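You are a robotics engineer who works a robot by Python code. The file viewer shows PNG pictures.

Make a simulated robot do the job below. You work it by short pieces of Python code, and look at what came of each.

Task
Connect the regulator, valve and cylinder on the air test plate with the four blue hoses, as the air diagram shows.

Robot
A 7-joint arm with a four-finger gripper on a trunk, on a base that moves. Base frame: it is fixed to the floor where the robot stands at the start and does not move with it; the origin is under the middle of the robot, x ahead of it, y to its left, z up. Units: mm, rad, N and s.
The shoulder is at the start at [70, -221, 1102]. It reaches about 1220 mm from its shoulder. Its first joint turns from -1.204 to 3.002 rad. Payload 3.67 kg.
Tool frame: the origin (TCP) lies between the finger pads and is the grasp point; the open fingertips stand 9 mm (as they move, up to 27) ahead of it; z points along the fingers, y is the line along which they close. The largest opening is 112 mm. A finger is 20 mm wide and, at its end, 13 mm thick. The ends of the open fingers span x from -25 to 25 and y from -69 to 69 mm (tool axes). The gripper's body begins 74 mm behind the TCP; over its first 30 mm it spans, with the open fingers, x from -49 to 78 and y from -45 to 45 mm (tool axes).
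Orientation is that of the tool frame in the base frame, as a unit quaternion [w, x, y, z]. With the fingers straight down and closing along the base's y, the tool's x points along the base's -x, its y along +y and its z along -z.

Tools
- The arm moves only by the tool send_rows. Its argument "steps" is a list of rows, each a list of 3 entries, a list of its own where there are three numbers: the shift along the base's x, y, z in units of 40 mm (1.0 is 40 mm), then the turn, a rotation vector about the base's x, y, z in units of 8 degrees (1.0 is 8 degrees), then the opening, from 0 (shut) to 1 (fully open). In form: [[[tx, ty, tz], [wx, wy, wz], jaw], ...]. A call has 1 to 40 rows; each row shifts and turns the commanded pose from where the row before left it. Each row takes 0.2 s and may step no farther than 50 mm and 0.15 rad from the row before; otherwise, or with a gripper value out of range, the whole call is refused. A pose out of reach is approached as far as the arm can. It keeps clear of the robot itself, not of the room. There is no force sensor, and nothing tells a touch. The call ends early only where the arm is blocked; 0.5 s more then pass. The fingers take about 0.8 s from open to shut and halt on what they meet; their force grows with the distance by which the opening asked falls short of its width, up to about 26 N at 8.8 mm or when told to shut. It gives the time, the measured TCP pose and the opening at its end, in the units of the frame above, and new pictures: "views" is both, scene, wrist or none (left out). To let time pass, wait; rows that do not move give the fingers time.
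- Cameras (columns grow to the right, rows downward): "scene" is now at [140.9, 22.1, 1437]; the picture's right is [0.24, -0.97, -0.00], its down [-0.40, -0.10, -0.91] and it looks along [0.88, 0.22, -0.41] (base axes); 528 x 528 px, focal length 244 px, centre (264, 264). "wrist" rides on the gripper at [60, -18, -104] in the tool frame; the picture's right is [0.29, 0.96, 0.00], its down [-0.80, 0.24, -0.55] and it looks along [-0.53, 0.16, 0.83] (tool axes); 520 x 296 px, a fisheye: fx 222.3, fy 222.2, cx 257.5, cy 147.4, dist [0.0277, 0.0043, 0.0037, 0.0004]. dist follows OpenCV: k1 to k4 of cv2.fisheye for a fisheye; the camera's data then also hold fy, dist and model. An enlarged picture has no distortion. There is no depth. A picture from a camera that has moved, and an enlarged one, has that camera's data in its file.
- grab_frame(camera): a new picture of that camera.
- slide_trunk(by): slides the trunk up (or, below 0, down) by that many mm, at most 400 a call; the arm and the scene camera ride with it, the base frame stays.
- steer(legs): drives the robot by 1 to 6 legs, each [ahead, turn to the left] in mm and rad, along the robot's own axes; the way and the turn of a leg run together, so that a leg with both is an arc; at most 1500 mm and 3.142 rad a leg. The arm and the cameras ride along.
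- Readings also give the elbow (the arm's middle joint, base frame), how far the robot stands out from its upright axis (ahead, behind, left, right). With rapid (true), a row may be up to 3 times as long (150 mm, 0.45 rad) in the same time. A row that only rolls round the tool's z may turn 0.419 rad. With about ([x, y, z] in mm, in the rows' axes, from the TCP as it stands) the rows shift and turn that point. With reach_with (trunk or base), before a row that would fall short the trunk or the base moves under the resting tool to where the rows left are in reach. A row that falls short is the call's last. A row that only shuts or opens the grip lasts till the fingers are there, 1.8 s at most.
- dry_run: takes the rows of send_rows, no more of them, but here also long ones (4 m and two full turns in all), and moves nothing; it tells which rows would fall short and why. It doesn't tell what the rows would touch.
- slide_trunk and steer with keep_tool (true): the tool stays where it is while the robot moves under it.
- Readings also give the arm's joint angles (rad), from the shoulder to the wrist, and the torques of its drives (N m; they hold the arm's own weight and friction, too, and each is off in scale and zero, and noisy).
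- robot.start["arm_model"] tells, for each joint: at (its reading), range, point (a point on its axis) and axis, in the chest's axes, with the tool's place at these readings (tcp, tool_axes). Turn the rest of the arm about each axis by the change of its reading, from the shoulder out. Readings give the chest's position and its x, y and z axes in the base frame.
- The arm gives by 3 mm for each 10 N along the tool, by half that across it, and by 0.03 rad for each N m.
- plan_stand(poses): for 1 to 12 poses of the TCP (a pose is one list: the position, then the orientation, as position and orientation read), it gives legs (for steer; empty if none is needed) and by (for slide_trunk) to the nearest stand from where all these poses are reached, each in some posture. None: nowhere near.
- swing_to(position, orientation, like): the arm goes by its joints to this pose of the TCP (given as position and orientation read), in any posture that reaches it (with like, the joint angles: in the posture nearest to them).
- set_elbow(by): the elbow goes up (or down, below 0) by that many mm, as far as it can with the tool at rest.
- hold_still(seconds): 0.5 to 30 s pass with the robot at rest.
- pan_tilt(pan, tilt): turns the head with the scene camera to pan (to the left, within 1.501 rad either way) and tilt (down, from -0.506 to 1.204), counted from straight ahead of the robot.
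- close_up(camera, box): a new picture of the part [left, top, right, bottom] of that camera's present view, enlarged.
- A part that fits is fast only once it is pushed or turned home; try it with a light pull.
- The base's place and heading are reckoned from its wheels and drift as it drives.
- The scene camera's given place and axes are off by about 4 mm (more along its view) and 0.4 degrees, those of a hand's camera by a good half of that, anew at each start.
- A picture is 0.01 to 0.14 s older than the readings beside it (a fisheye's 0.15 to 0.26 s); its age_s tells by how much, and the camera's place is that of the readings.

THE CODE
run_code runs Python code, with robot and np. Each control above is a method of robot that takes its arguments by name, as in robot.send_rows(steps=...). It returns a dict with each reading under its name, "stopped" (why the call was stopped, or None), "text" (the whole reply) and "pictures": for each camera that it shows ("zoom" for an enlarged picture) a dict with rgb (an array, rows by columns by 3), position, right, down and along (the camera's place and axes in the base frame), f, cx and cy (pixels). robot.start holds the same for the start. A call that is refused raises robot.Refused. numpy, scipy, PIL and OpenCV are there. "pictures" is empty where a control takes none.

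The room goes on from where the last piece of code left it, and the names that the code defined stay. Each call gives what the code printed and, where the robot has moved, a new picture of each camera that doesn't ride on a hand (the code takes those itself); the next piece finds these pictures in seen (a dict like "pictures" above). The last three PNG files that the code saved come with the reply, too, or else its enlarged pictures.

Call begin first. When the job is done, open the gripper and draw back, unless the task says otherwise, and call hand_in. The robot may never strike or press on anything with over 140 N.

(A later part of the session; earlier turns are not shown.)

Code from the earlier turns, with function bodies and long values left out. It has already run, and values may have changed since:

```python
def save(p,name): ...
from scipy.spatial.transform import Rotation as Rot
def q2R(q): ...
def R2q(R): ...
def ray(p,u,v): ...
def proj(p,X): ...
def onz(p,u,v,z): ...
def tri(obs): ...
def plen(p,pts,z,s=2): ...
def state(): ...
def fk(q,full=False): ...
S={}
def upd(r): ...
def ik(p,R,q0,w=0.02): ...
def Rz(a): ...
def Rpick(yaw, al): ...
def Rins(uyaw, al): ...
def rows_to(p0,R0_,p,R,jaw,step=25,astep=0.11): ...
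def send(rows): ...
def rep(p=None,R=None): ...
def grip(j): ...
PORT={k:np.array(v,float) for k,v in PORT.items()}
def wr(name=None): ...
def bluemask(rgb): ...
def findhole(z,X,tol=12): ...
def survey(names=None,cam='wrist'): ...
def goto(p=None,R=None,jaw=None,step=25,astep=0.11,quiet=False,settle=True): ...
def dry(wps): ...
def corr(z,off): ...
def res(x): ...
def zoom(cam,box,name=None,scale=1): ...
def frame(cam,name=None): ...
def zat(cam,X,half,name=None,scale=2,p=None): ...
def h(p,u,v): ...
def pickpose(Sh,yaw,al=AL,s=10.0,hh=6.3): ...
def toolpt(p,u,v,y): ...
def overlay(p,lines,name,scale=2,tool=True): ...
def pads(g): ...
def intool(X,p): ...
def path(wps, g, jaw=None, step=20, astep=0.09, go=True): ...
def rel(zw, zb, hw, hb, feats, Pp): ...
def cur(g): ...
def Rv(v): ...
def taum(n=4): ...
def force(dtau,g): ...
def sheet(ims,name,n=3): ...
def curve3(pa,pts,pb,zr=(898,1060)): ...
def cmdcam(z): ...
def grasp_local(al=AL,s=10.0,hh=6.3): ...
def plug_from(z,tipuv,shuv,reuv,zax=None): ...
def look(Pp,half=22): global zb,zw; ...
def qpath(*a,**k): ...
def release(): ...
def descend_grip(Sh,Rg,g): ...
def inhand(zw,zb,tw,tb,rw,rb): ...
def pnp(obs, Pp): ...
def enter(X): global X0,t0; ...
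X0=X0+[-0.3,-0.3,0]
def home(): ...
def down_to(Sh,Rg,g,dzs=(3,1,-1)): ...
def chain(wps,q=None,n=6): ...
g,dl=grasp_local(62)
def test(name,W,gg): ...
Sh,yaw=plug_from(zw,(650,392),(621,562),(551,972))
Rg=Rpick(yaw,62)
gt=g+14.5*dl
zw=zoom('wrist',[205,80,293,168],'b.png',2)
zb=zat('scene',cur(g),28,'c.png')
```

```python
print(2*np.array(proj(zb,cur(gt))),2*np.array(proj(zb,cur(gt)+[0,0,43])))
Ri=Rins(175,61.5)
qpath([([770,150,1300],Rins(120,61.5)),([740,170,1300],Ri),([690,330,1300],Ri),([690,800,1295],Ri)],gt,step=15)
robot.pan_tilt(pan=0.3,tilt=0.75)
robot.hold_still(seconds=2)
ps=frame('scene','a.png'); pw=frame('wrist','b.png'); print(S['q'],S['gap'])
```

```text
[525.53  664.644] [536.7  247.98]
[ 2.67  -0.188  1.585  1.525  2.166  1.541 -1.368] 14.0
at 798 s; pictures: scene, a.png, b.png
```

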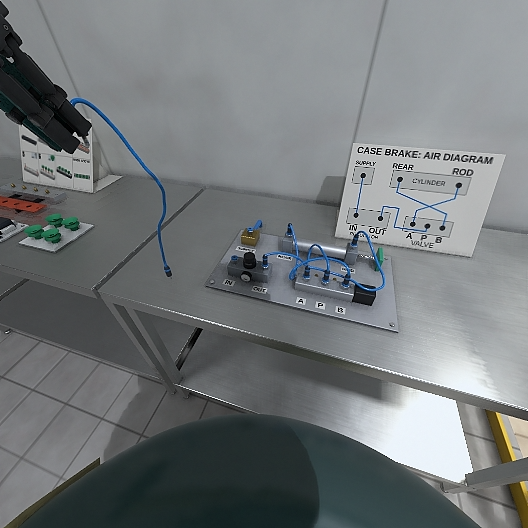

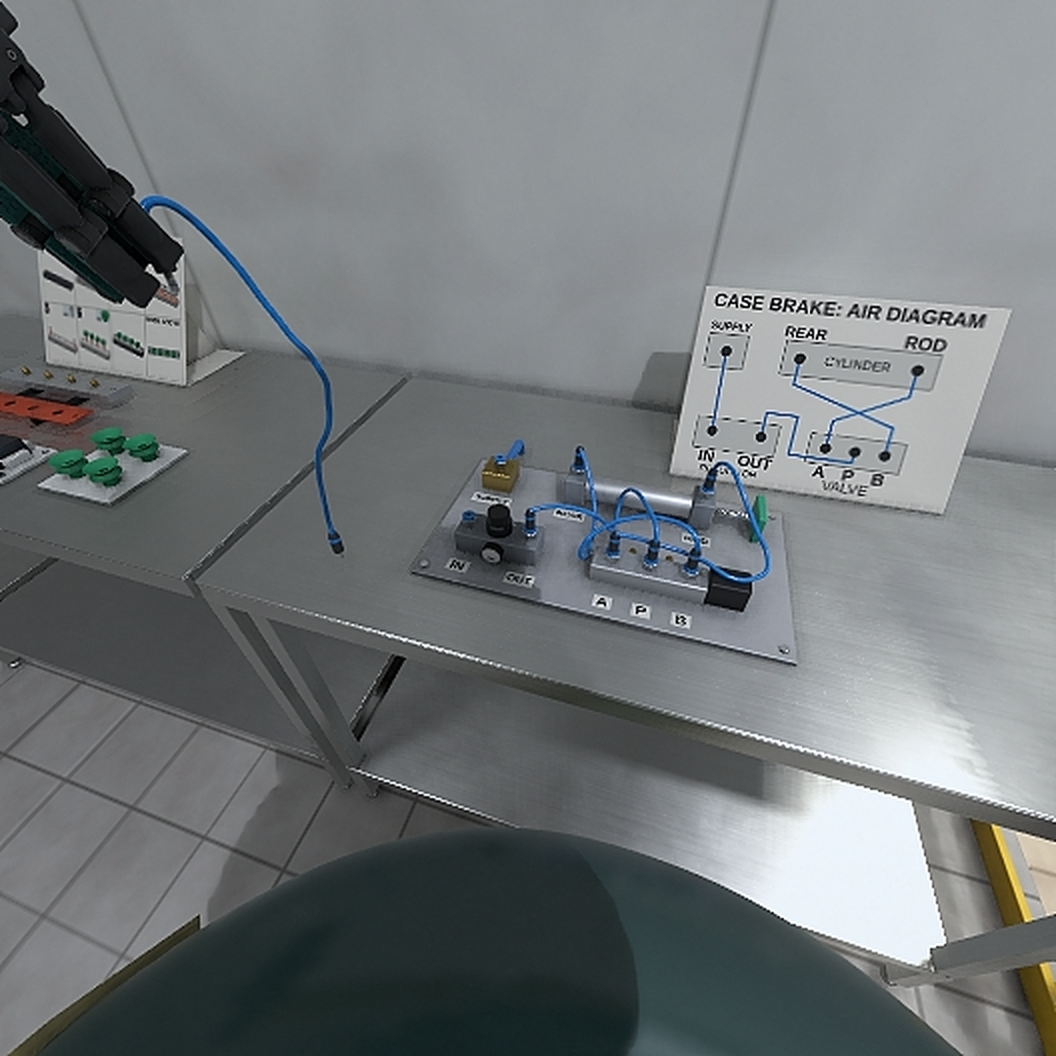

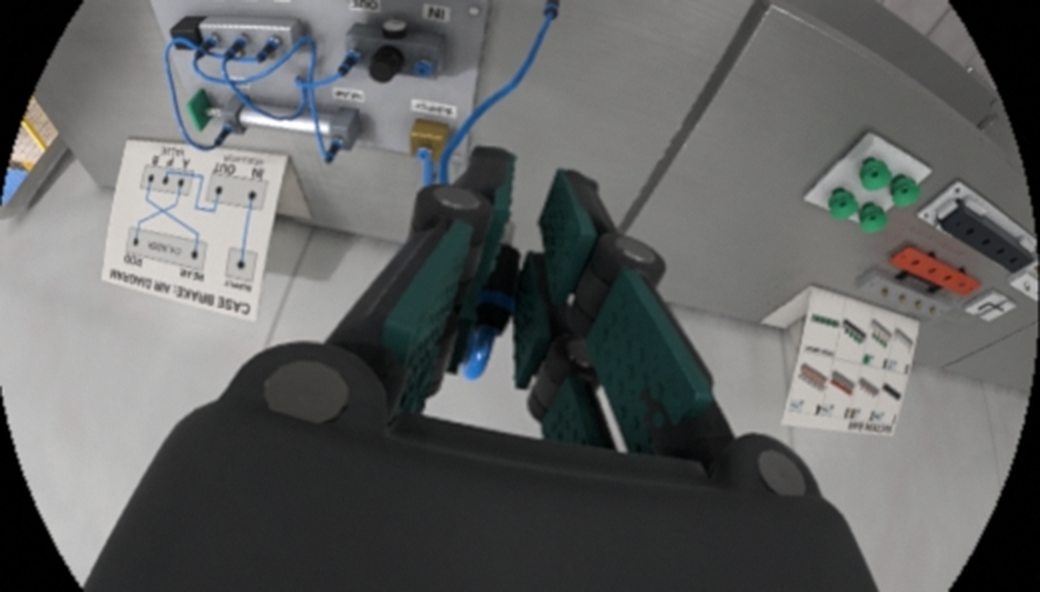

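```python
Xf,e=tri([h(ps,336,543),h(pw,552,8)]); print(Xf,e)
off=Xf-cur(gt); H0=np.r_[np.array([740,880])-off[:2],1290]; print(H0)
zt=900+27-off[2]; print(zt)
qpath([(np.r_[H0[:2],zt+35],Ri)],gt,step=8); robot.hold_still(seconds=2)
qpath([(np.r_[H0[:2],zt-6],Ri),(np.r_[H0[:2]+[2,-30],zt-37],Ri),(np.r_[H0[:2]+[10,-75],zt-92],Ri)],gt,step=8)
zs=zat('scene',np.array([800,780,950.]),90,'a.png'); pw=frame('wrist','b.png'); print(S['q'],cur(gt))
```

```text
[749.452 805.187 979.662] [1.2, 1.2]
[ 680.548  874.813 1290.   ]
1242.3384864848863
[ 2.735 -0.255  1.499  1.527  2.236  1.424 -1.374] [ 690.548  799.813 1150.338]
at 804 s; pictures: scene, a.png, b.png
```

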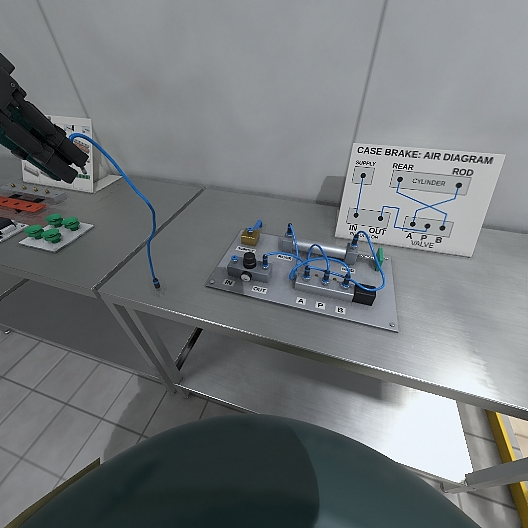

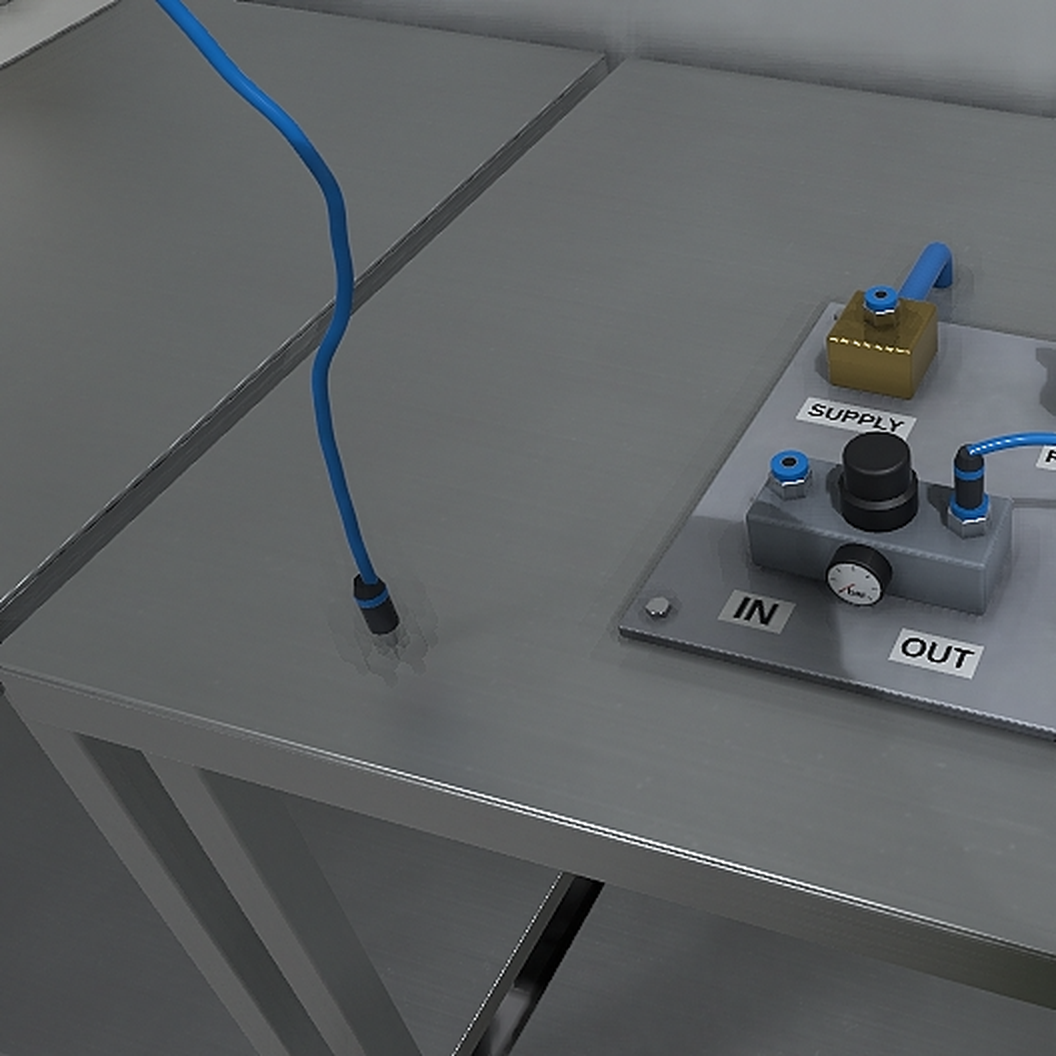

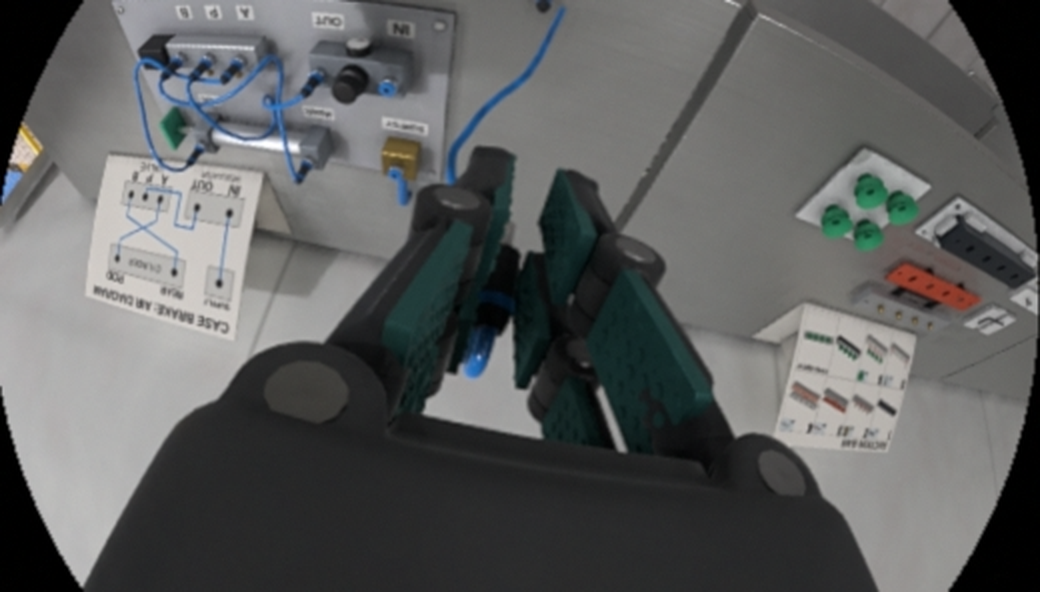

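```python
print(S['r']['text']); print(S['p'],S['pc'])
r=robot.hold_still(seconds=0.5); print(r['text'])
```

```text
t: 802.9
position: [656.5, 830.1, 1287.4]
orientation: [0.25, 0.04, 0.967, -0.01]
finger_gap: 14.0
joint angles: [2.735, -0.255, 1.499, 1.527, 2.236, 1.424, -1.374]
joint torques: [11.74, 35.07, 8.67, -10.38, -0.92, 0.13, 0.34]
elbow: [544.5, 363.1, 1552.5]
out of reach, approached as far as the arm can: row 6 (row 6: the arm would meet the robot's body; short by 5.0 mm and 0.0 rad)
joints allow a turn about the tool's z of: [0.349, 0.0]
trunk travel left (down, up): [-550.0, 290.0]
robot x, y, heading: [278.4, 417.3, -0.003]
stands out: [417.0, 280.0, 467.0, 303.0]
chest position: [276.3, 417.2, 1100.4]
chest axes: [[1.0, 0.0007, 0.0], [-0.0007, 1.0, 0.0], [0.0, 0.0, 1.0]]
head pan, tilt: [0.3, 0.749]
[ 656.5  830.1 1287.4] [ 661.805  799.717 1186.428]
t: 806.3
position: [656.8, 830.2, 1287.2]
orientation: [0.25, 0.04, 0.967, -0.01]
finger_gap: 14.0
joint angles: [2.735, -0.255, 1.499, 1.525, 2.236, 1.424, -1.374]
joint torques: [12.66, 36.07, 8.76, -10.88, -0.74, 0.06, 0.12]
elbow: [544.5, 363.1, 1552.5]
trunk travel left (down, up): [-550.0, 290.0]
robot x, y, heading: [278.4, 417.3, -0.003]
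stands out: [417.0, 280.0, 468.0, 303.0]
chest position: [276.4, 417.3, 1100.4]
chest axes: [[1.0, 0.0007, -0.0001], [-0.0007, 1.0, 0.0], [0.0001, 0.0, 1.0]]
head pan, tilt: [0.3, 0.749]
at 806 s; pictures: scene
```

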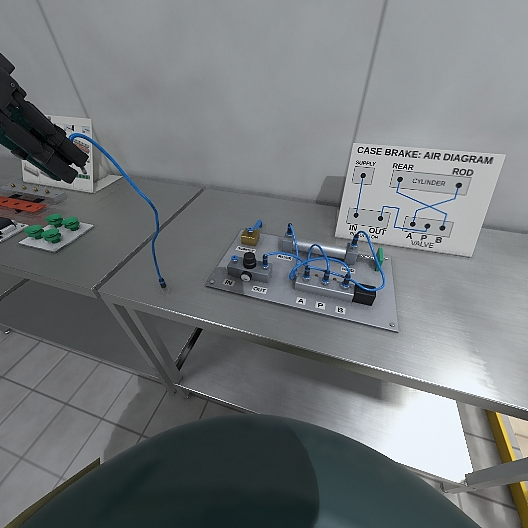

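```python
def send(rows):
    for i in range(0,len(rows),40):
        r=upd(robot.send_rows(steps=rows[i:i+40]))
        if r.get('stopped') or 'out of reach' in r['text']: return False
    return True
upd(r); S['pc']=S['p']+[1,0.3,0.5]
print(cur(gt), Rot.from_matrix(S['R']@S['Rc'].T).as_rotvec())
H0=cur(gt)
path([(H0+[0,-8,-18],Ri),(H0+[2,-35,-50],Ri),(H0+[10,-65,-100],Ri)],gt,step=6)
zs=zat('scene',np.array([800,780,950.]),90,'a.png'); pw=frame('wrist','b.png'); print(S['q'],cur(gt))
```

```text
[ 686.542  830.595 1251.611] [-0.    -0.009  0.005]
p [ 666.9  766.3 1186.4] gap 14.0 q [ 2.648 -0.176  1.463  1.806  2.107  1.299 -1.203] trunk 1100.6 err [-0.9  0.8 -1.3] [-0.004 -0.491  0.272]
elbow [588.8, 323.7, 1547.4] tau [14.89 30.69 10.25 -9.75 -0.72  0.27  0.26]
[ 2.648 -0.176  1.463  1.806  2.107  1.299 -1.203] [ 696.542  765.595 1151.611]
at 812 s; pictures: scene, a.png, b.png
```

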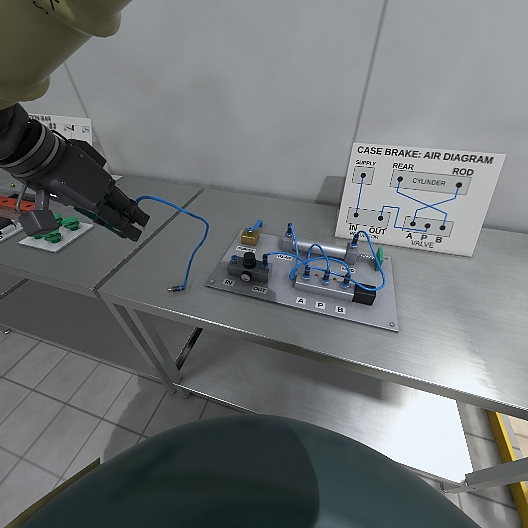

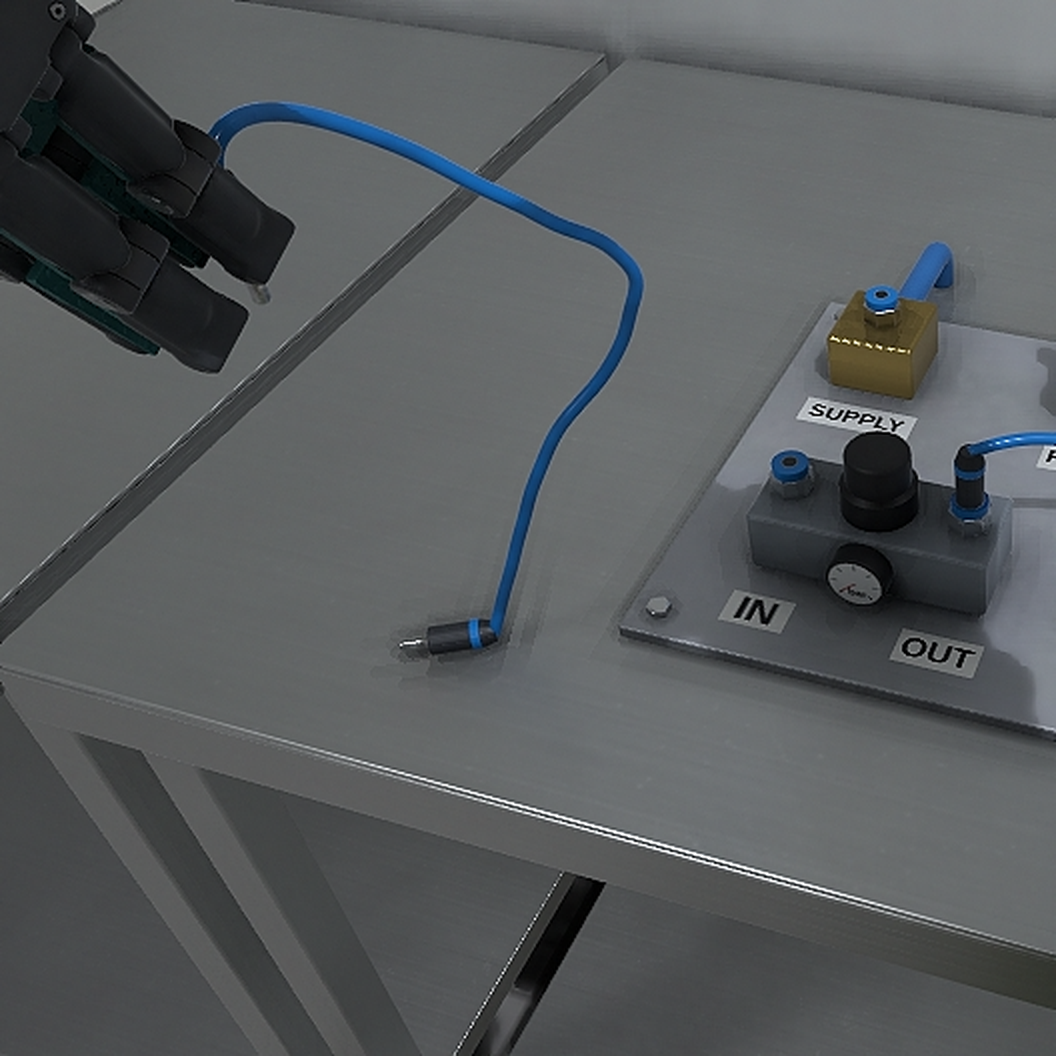

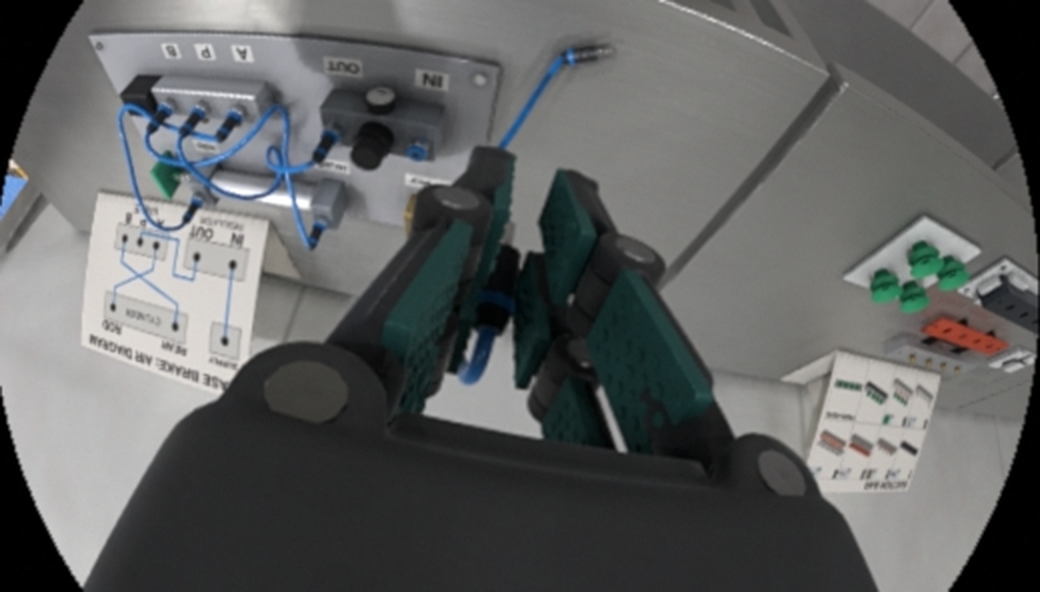

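```python
S['Rc']=Rv([0,-0.4,0.2])@S['Rc']
Pp=PORT['IN'].copy()
path([([750,730,1090],Ri),([810,690,1020],Ri),(Pp+[-30,3,22],Ri)],gt,step=7)
zs=zat('scene',np.array([850,740,950.]),80,'a.png'); pw=frame('wrist','b.png'); print(S['q'],cur(gt))
```

```text
p [ 809.3  679.6 1014.2] gap 14.0 q [ 2.452 -0.127  1.134  1.962  1.805  1.035 -1.134] trunk 1102.4 err [-3.087 -1.137 -1.993] [-0.149 -0.011 -0.006]
elbow [683.8, 297.0, 1486.1] tau [23.79 23.22 12.03 -7.54 -0.48  0.3   0.31]
[ 2.452 -0.127  1.134  1.962  1.805  1.035 -1.134] [841.13  680.833 980.104]
at 820 s; pictures: scene, a.png, b.png
```

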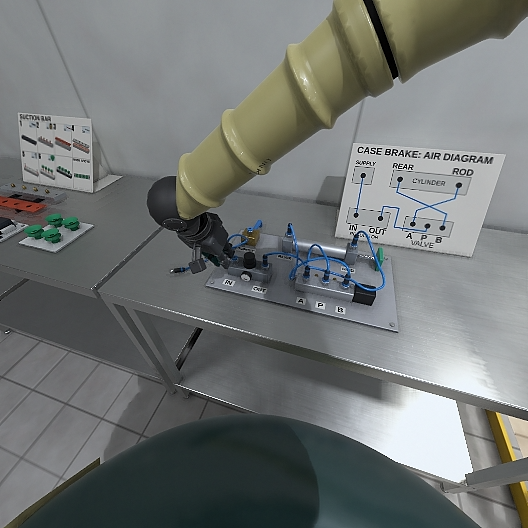

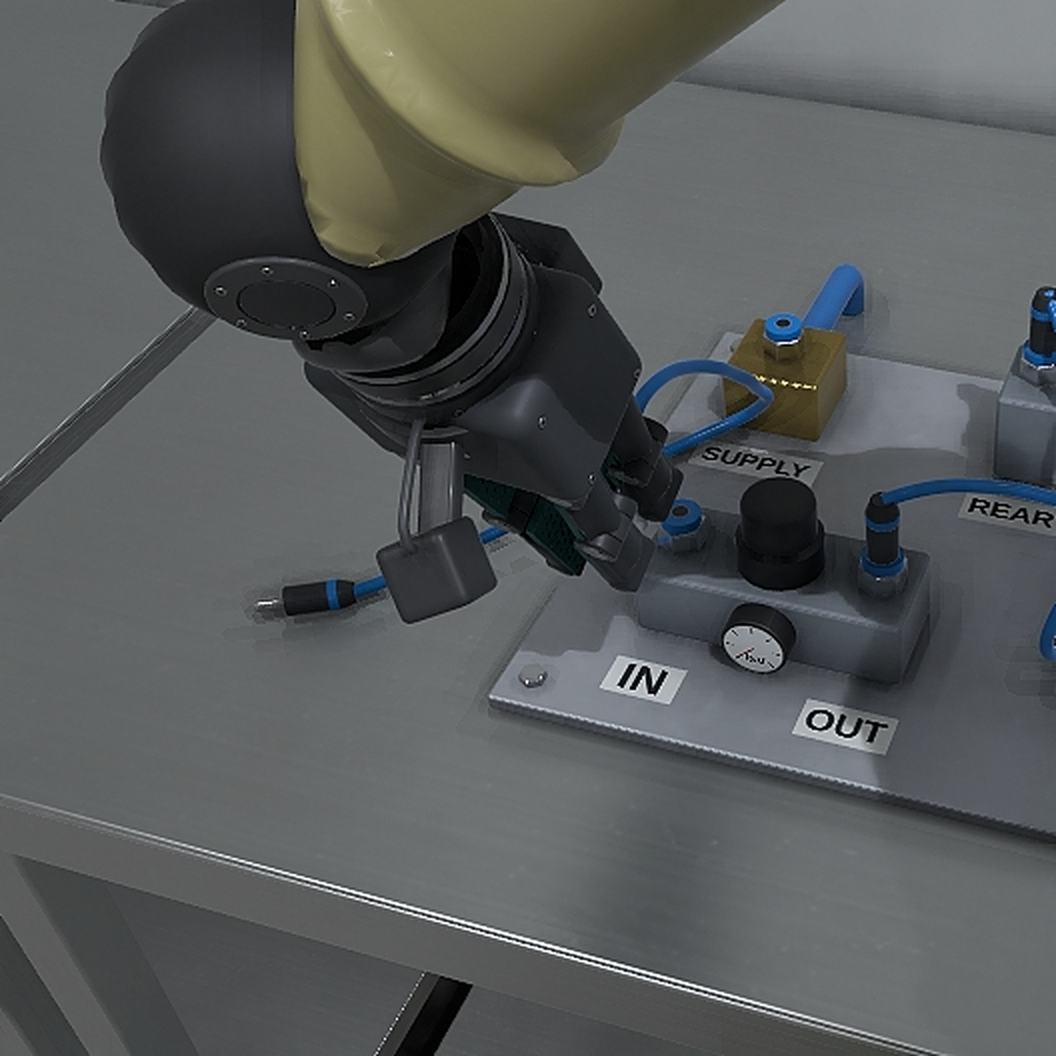

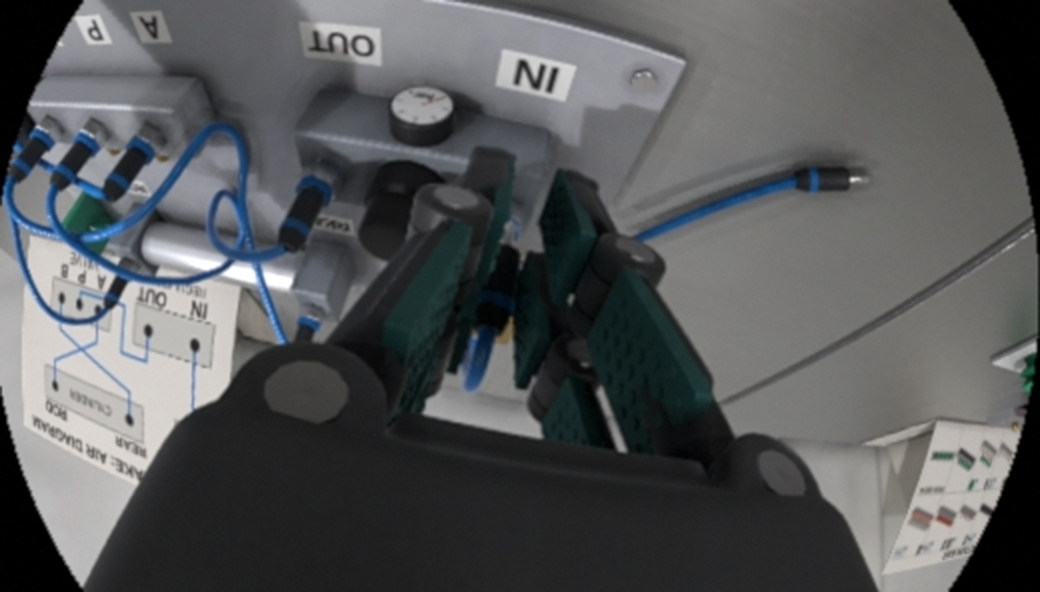

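```python
qpath([(Pp+[-5,1.5,12],Ri)],gt,step=5)
look(Pp,26); print(S['p']-S['pc'],S['gap'],S['q'])
```

```text
[-0.687  0.963 -0.393] 14.0 [ 2.428 -0.134  1.1    1.922  1.791  1.019 -1.166]
at 821 s; pictures: scene, b.png, c.png
```

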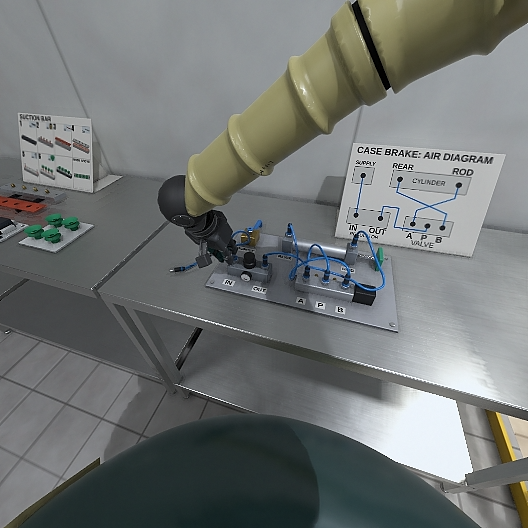

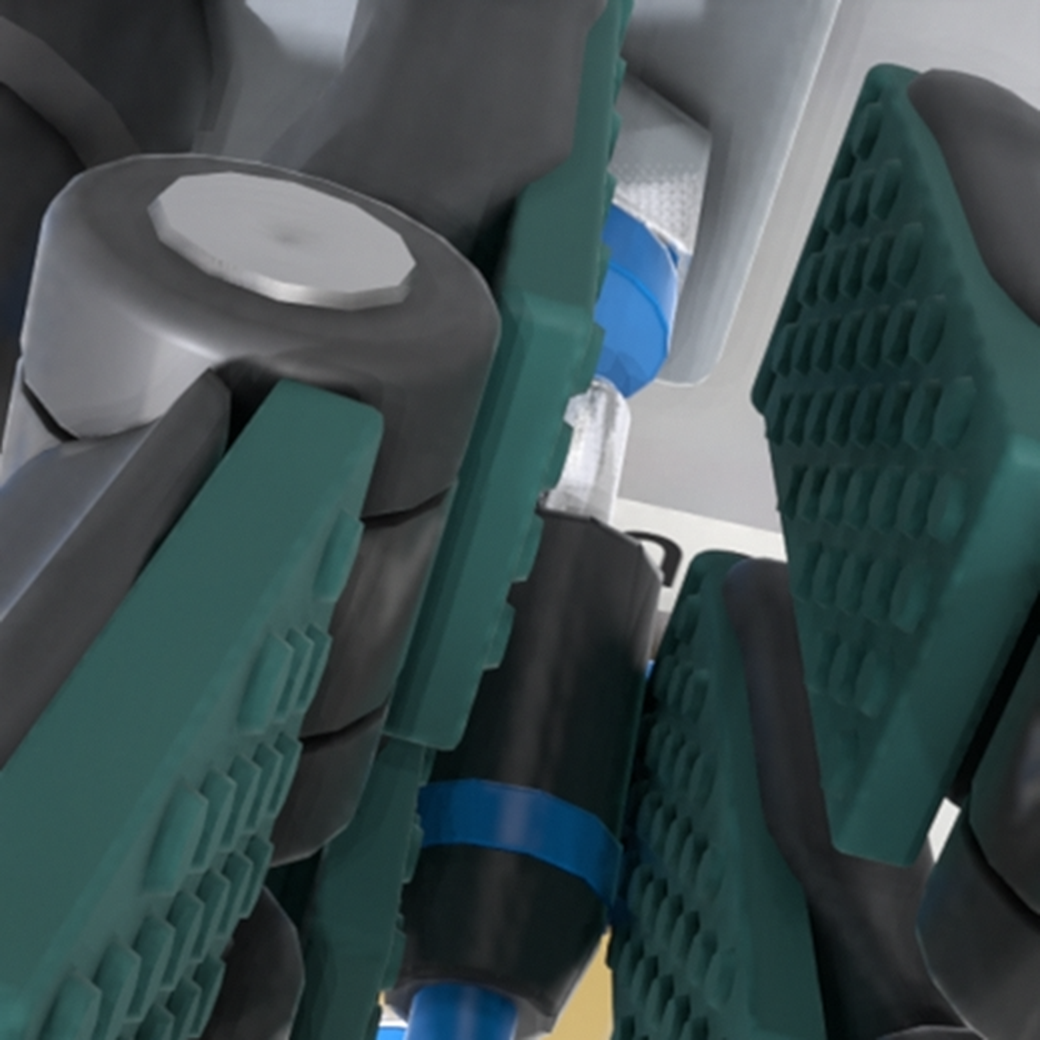

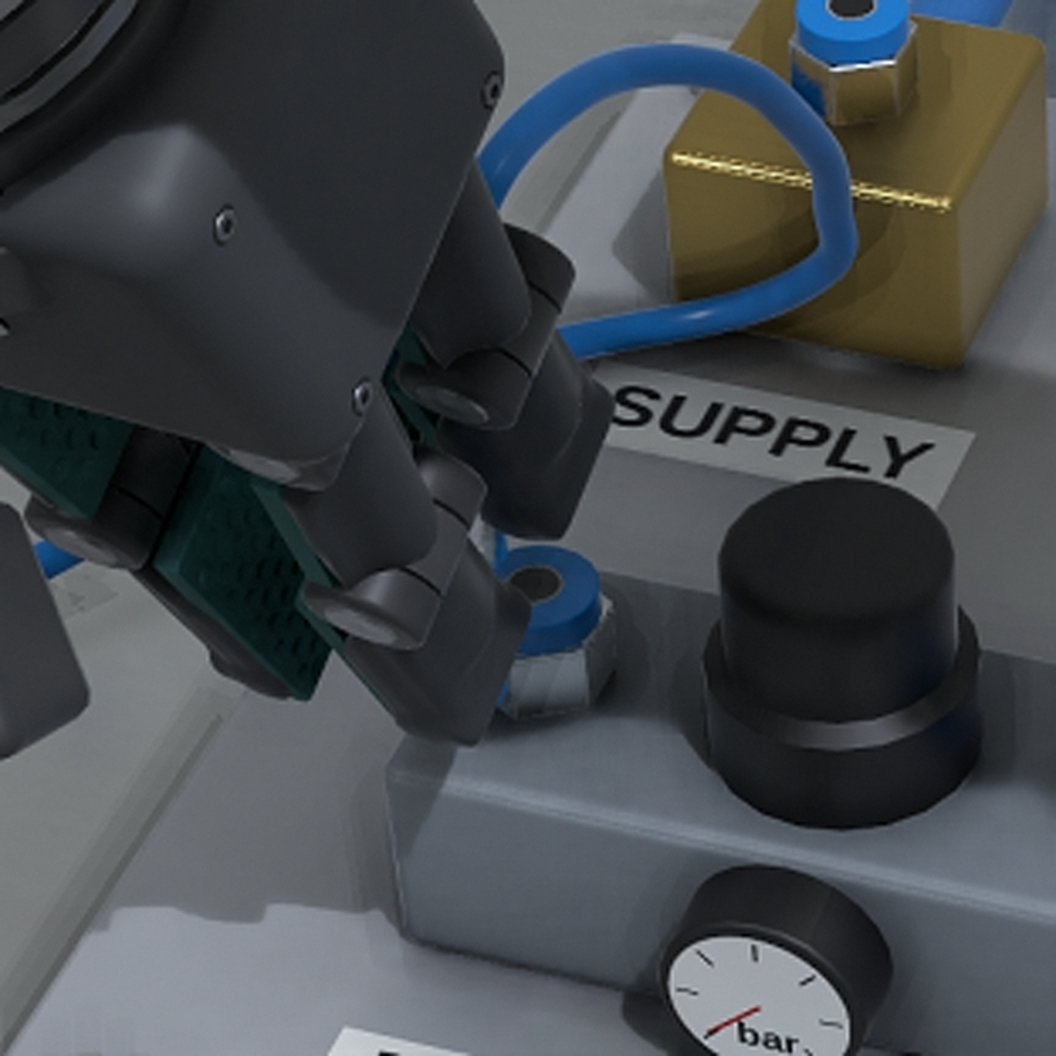

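```python
zc=cmdcam(zw)
Hc=onz(zc,552/2,330/2,Pp[2]+1.0); print('hole (cmd frame)',Hc,'tip',cur(gt),'proj gt',2*np.array(proj(zc,cur(gt))))
qpath([(np.r_[Hc[0]-0.8,Hc[1]-0.6,Pp[2]+7.2],Ri)],gt,step=2)
look(Pp,20); print(S['p']-S['pc'],cur(gt))
```

```text
hole (cmd frame) [872.632 676.797 959.104] tip [866.13  679.333 970.104] proj gt [579.315 408.931]
[-1.49  -1.402 -2.393] [871.832 676.197 965.304]
at 823 s; pictures: scene, b.png, c.png
```

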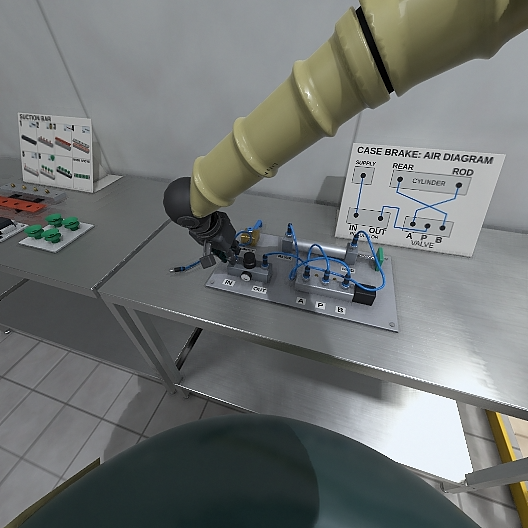

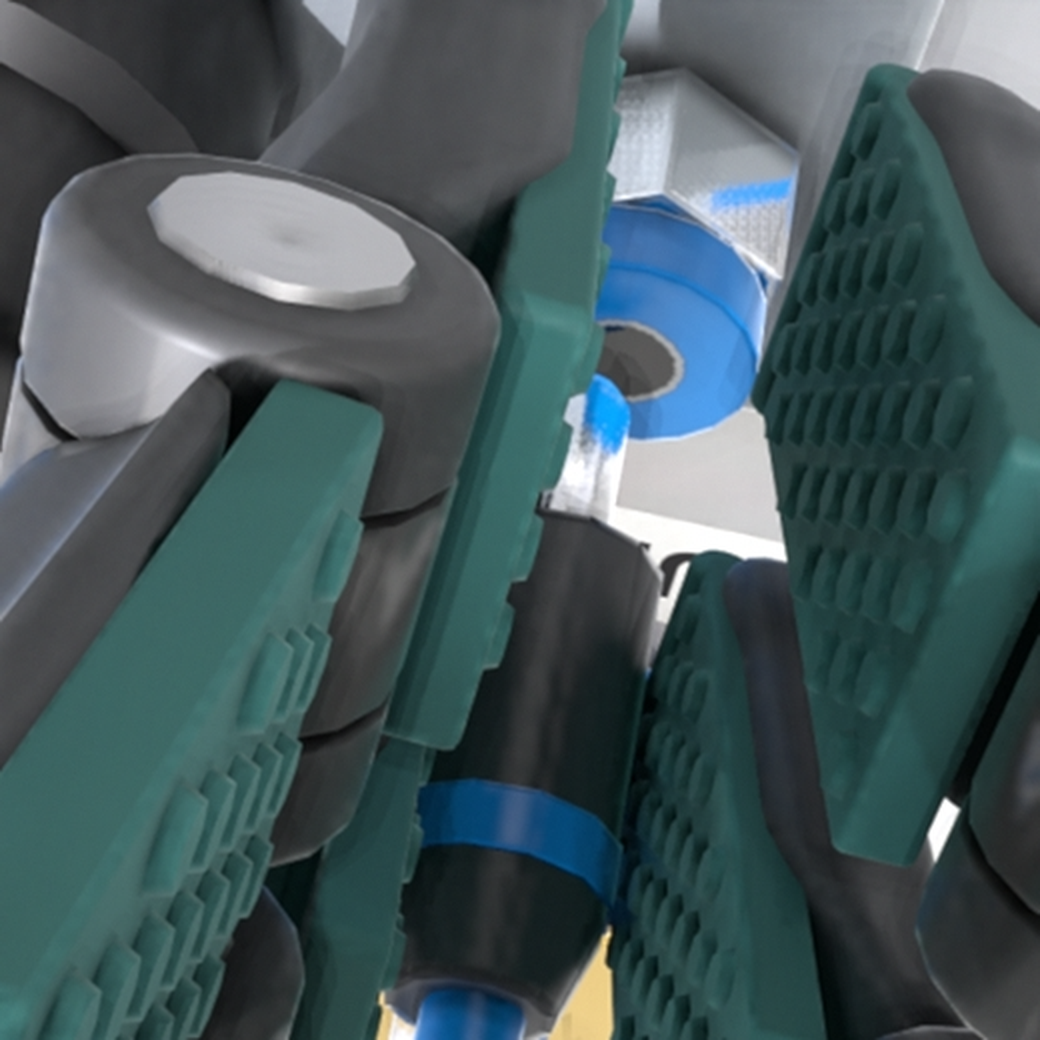

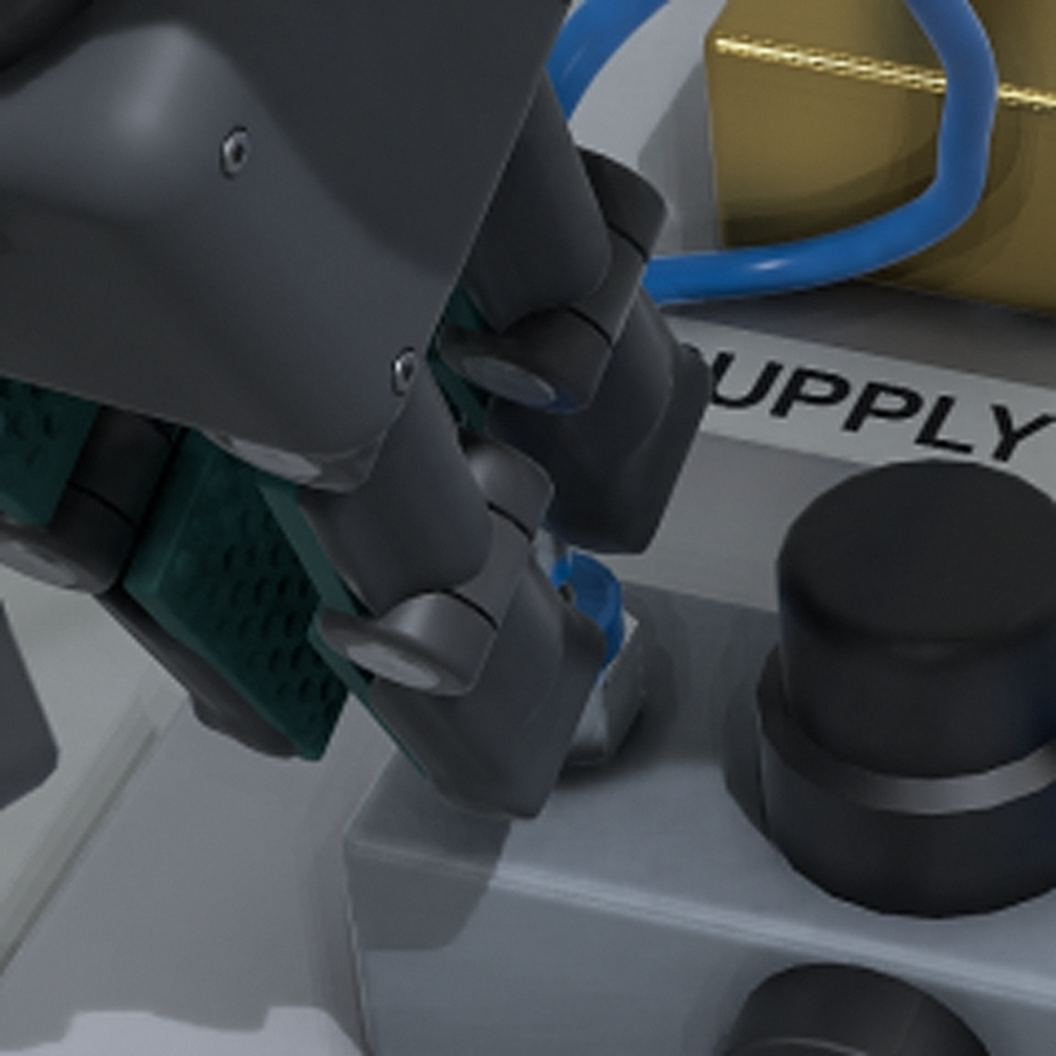

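```python
o_,cams=rel(zw,zb,(630,361),(544,597),[((590,418),(543,556))],Pp)
qpath([(cur(gt)+[1.0,2.2,2.5],Ri)],gt,step=1.5); robot.hold_still(seconds=0.5)
look(Pp,14); print(S['p']-S['pc'],cur(gt))
```

```text
cam shift [-0.098 -0.609 -0.173]
cam shift [-0.375  0.668 -0.045]
feature - hole [-2.935 -1.886  8.03 ] [0.47, 0.47]
[-0.99   0.498 -1.093] [872.832 678.397 967.804]
at 825 s; pictures: scene, b.png, c.png
```

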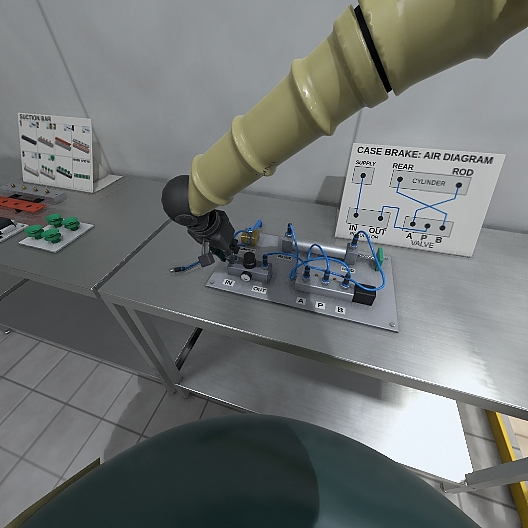

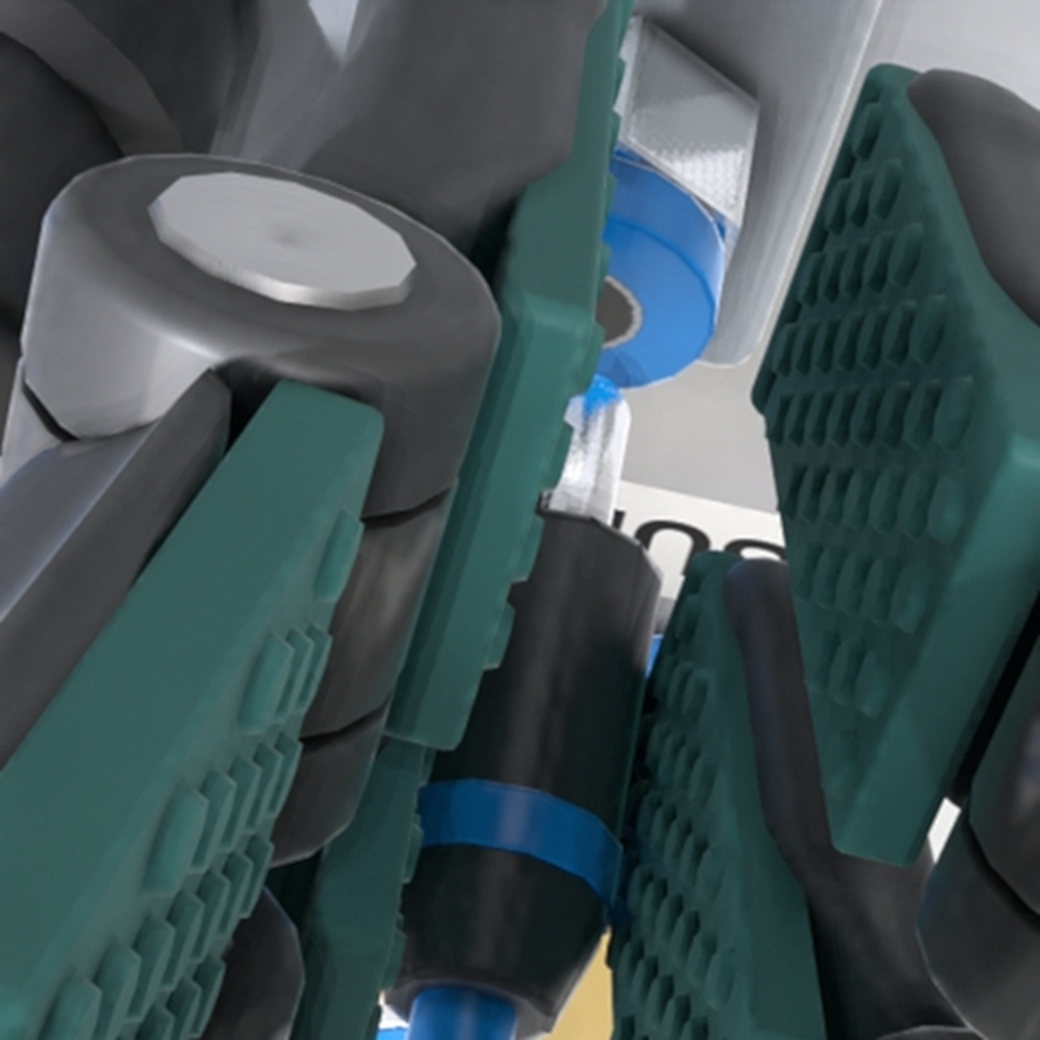

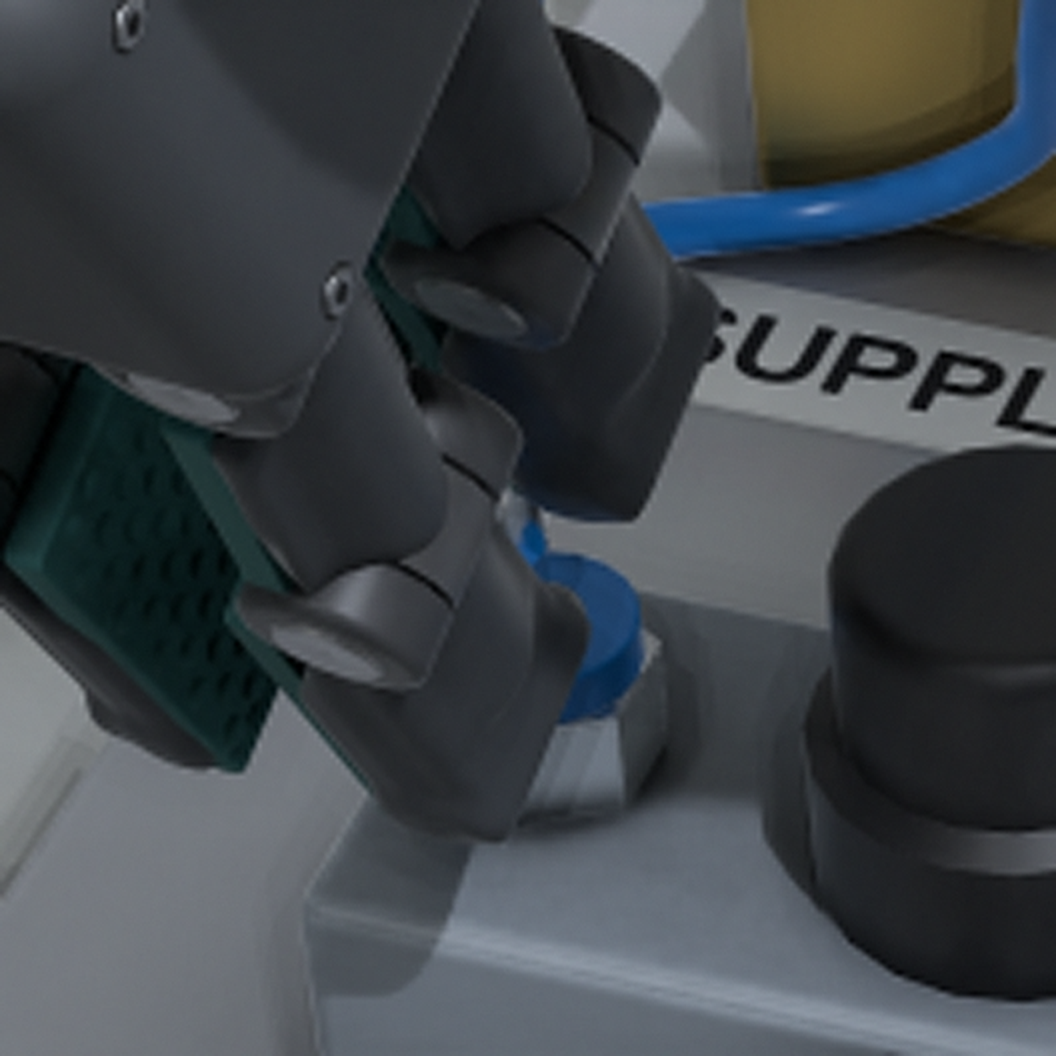

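```python
qpath([(cur(gt)+[1.1,-0.9,-3],Ri)],gt,step=1.5); robot.hold_still(seconds=0.5)
z1=zoom('wrist',[225,85,275,135],'d.png',1)
if enter(cur(gt)): home()
look(Pp,20)
```

```text
-6 F [-3.119 -0.433  1.486] [-1.89  -1.002 -1.693]
-9 F [-1.547  0.292  4.3  ] [-2.89  -1.402  0.307]
-12 F [-3.852 -1.009  5.373] [-2.79  -0.302 -0.693]
early force
at 834 s; pictures: scene, d.png, b.png, c.png
```

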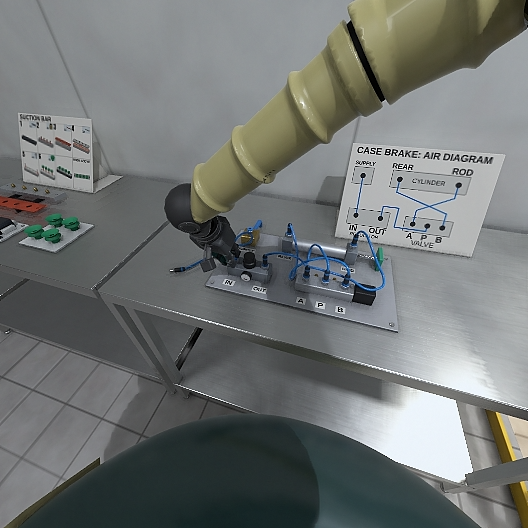

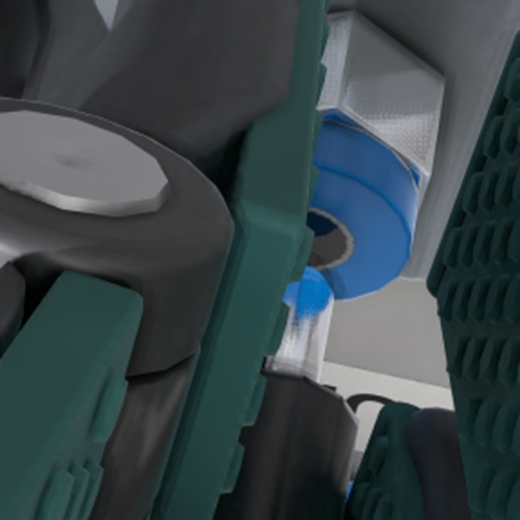

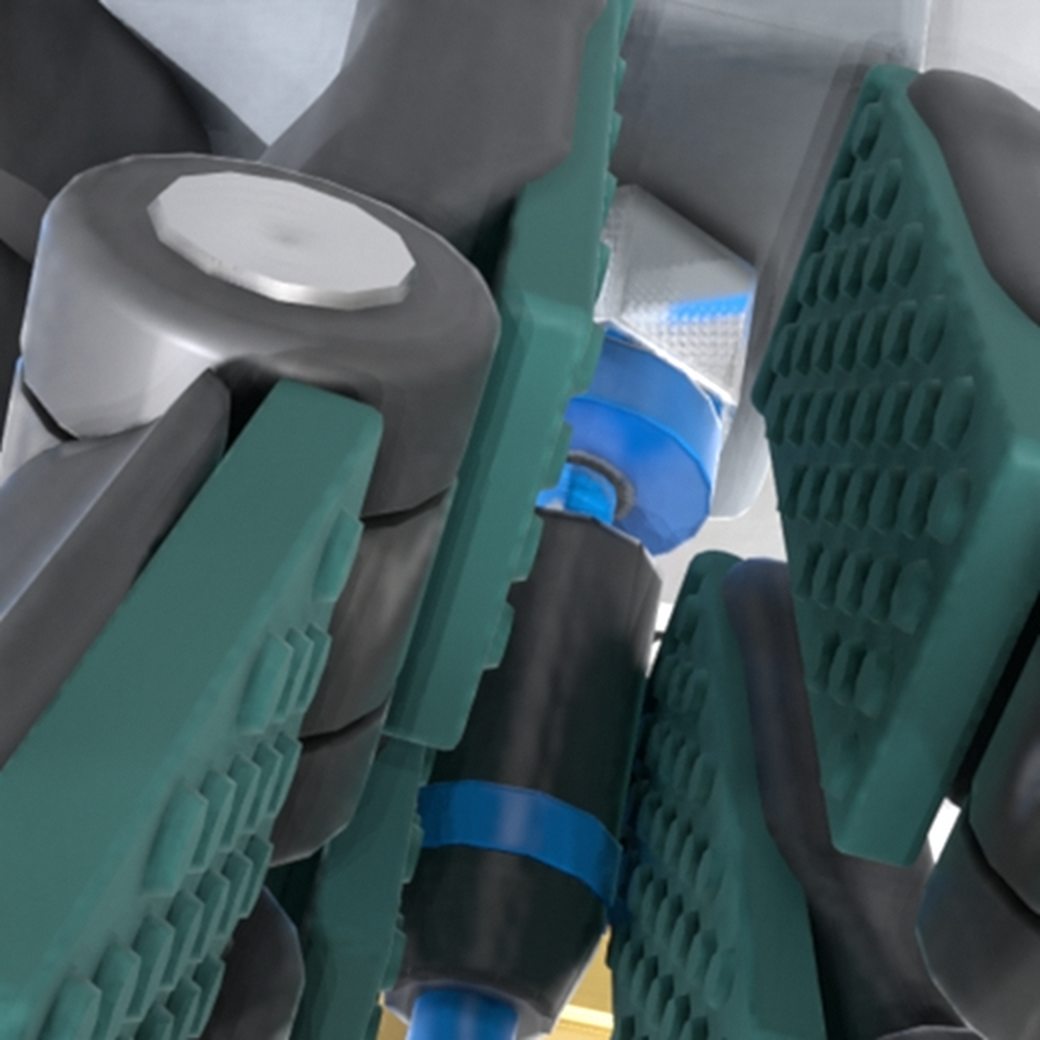

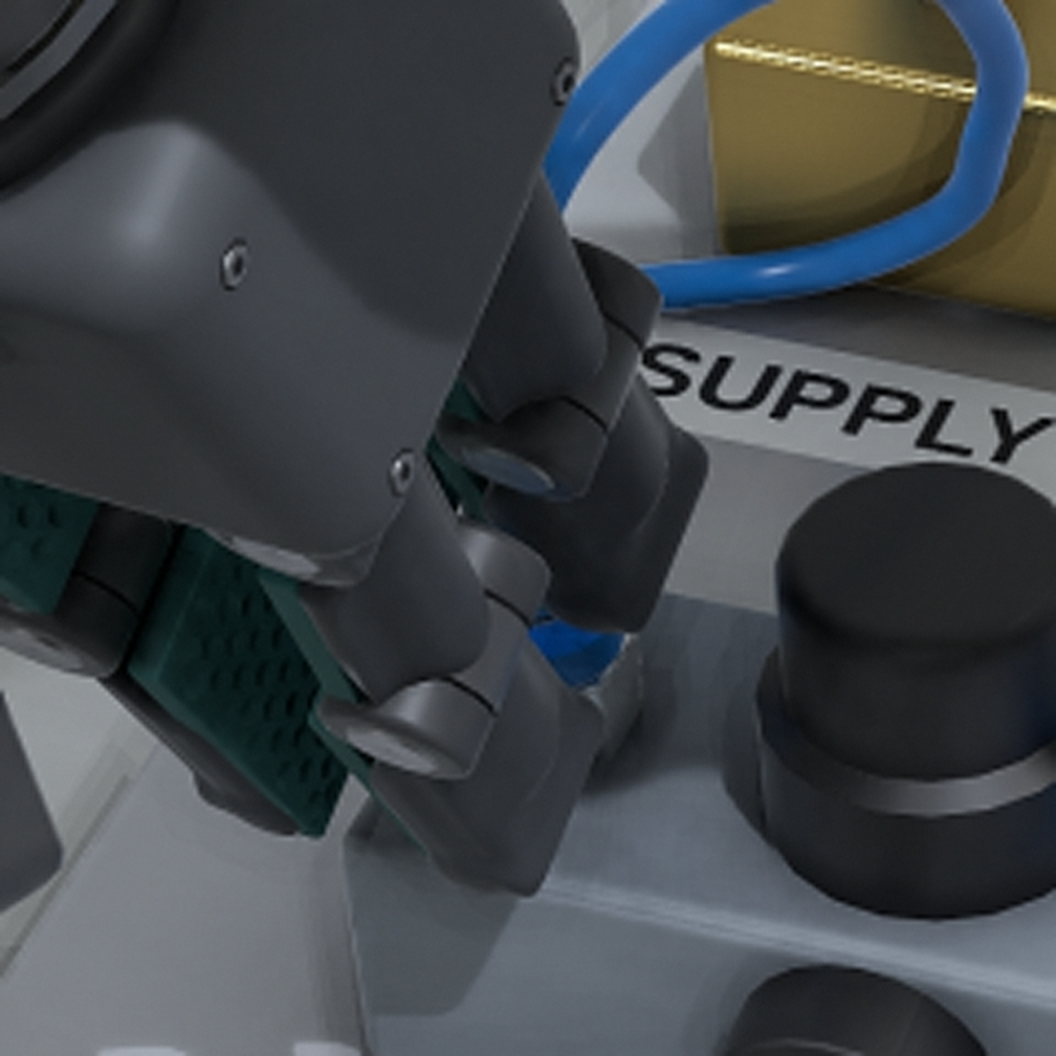

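```python
X0=X0+[-1.3,0,0]
home()
look(Pp,20)
```

```text
-16 F [-3.743 -0.694 11.332] z 986.4 gap 14.0
-20 F [-2.118 -0.515  9.837] z 981.8 gap 14.0
-23 F [-2.298 -0.58  14.341] z 981.5 gap 14.0
-26 F [-1.707 -0.375 20.481] z 981.2 gap 14.0
-14.7 F [-0.683  0.476 -7.327] z 982.2 gap 14.0
-26 F [-1.521 -0.896 15.28 ] z 981.3 gap 14.0
at 850 s; pictures: scene, a.png, b.png, c.png
```

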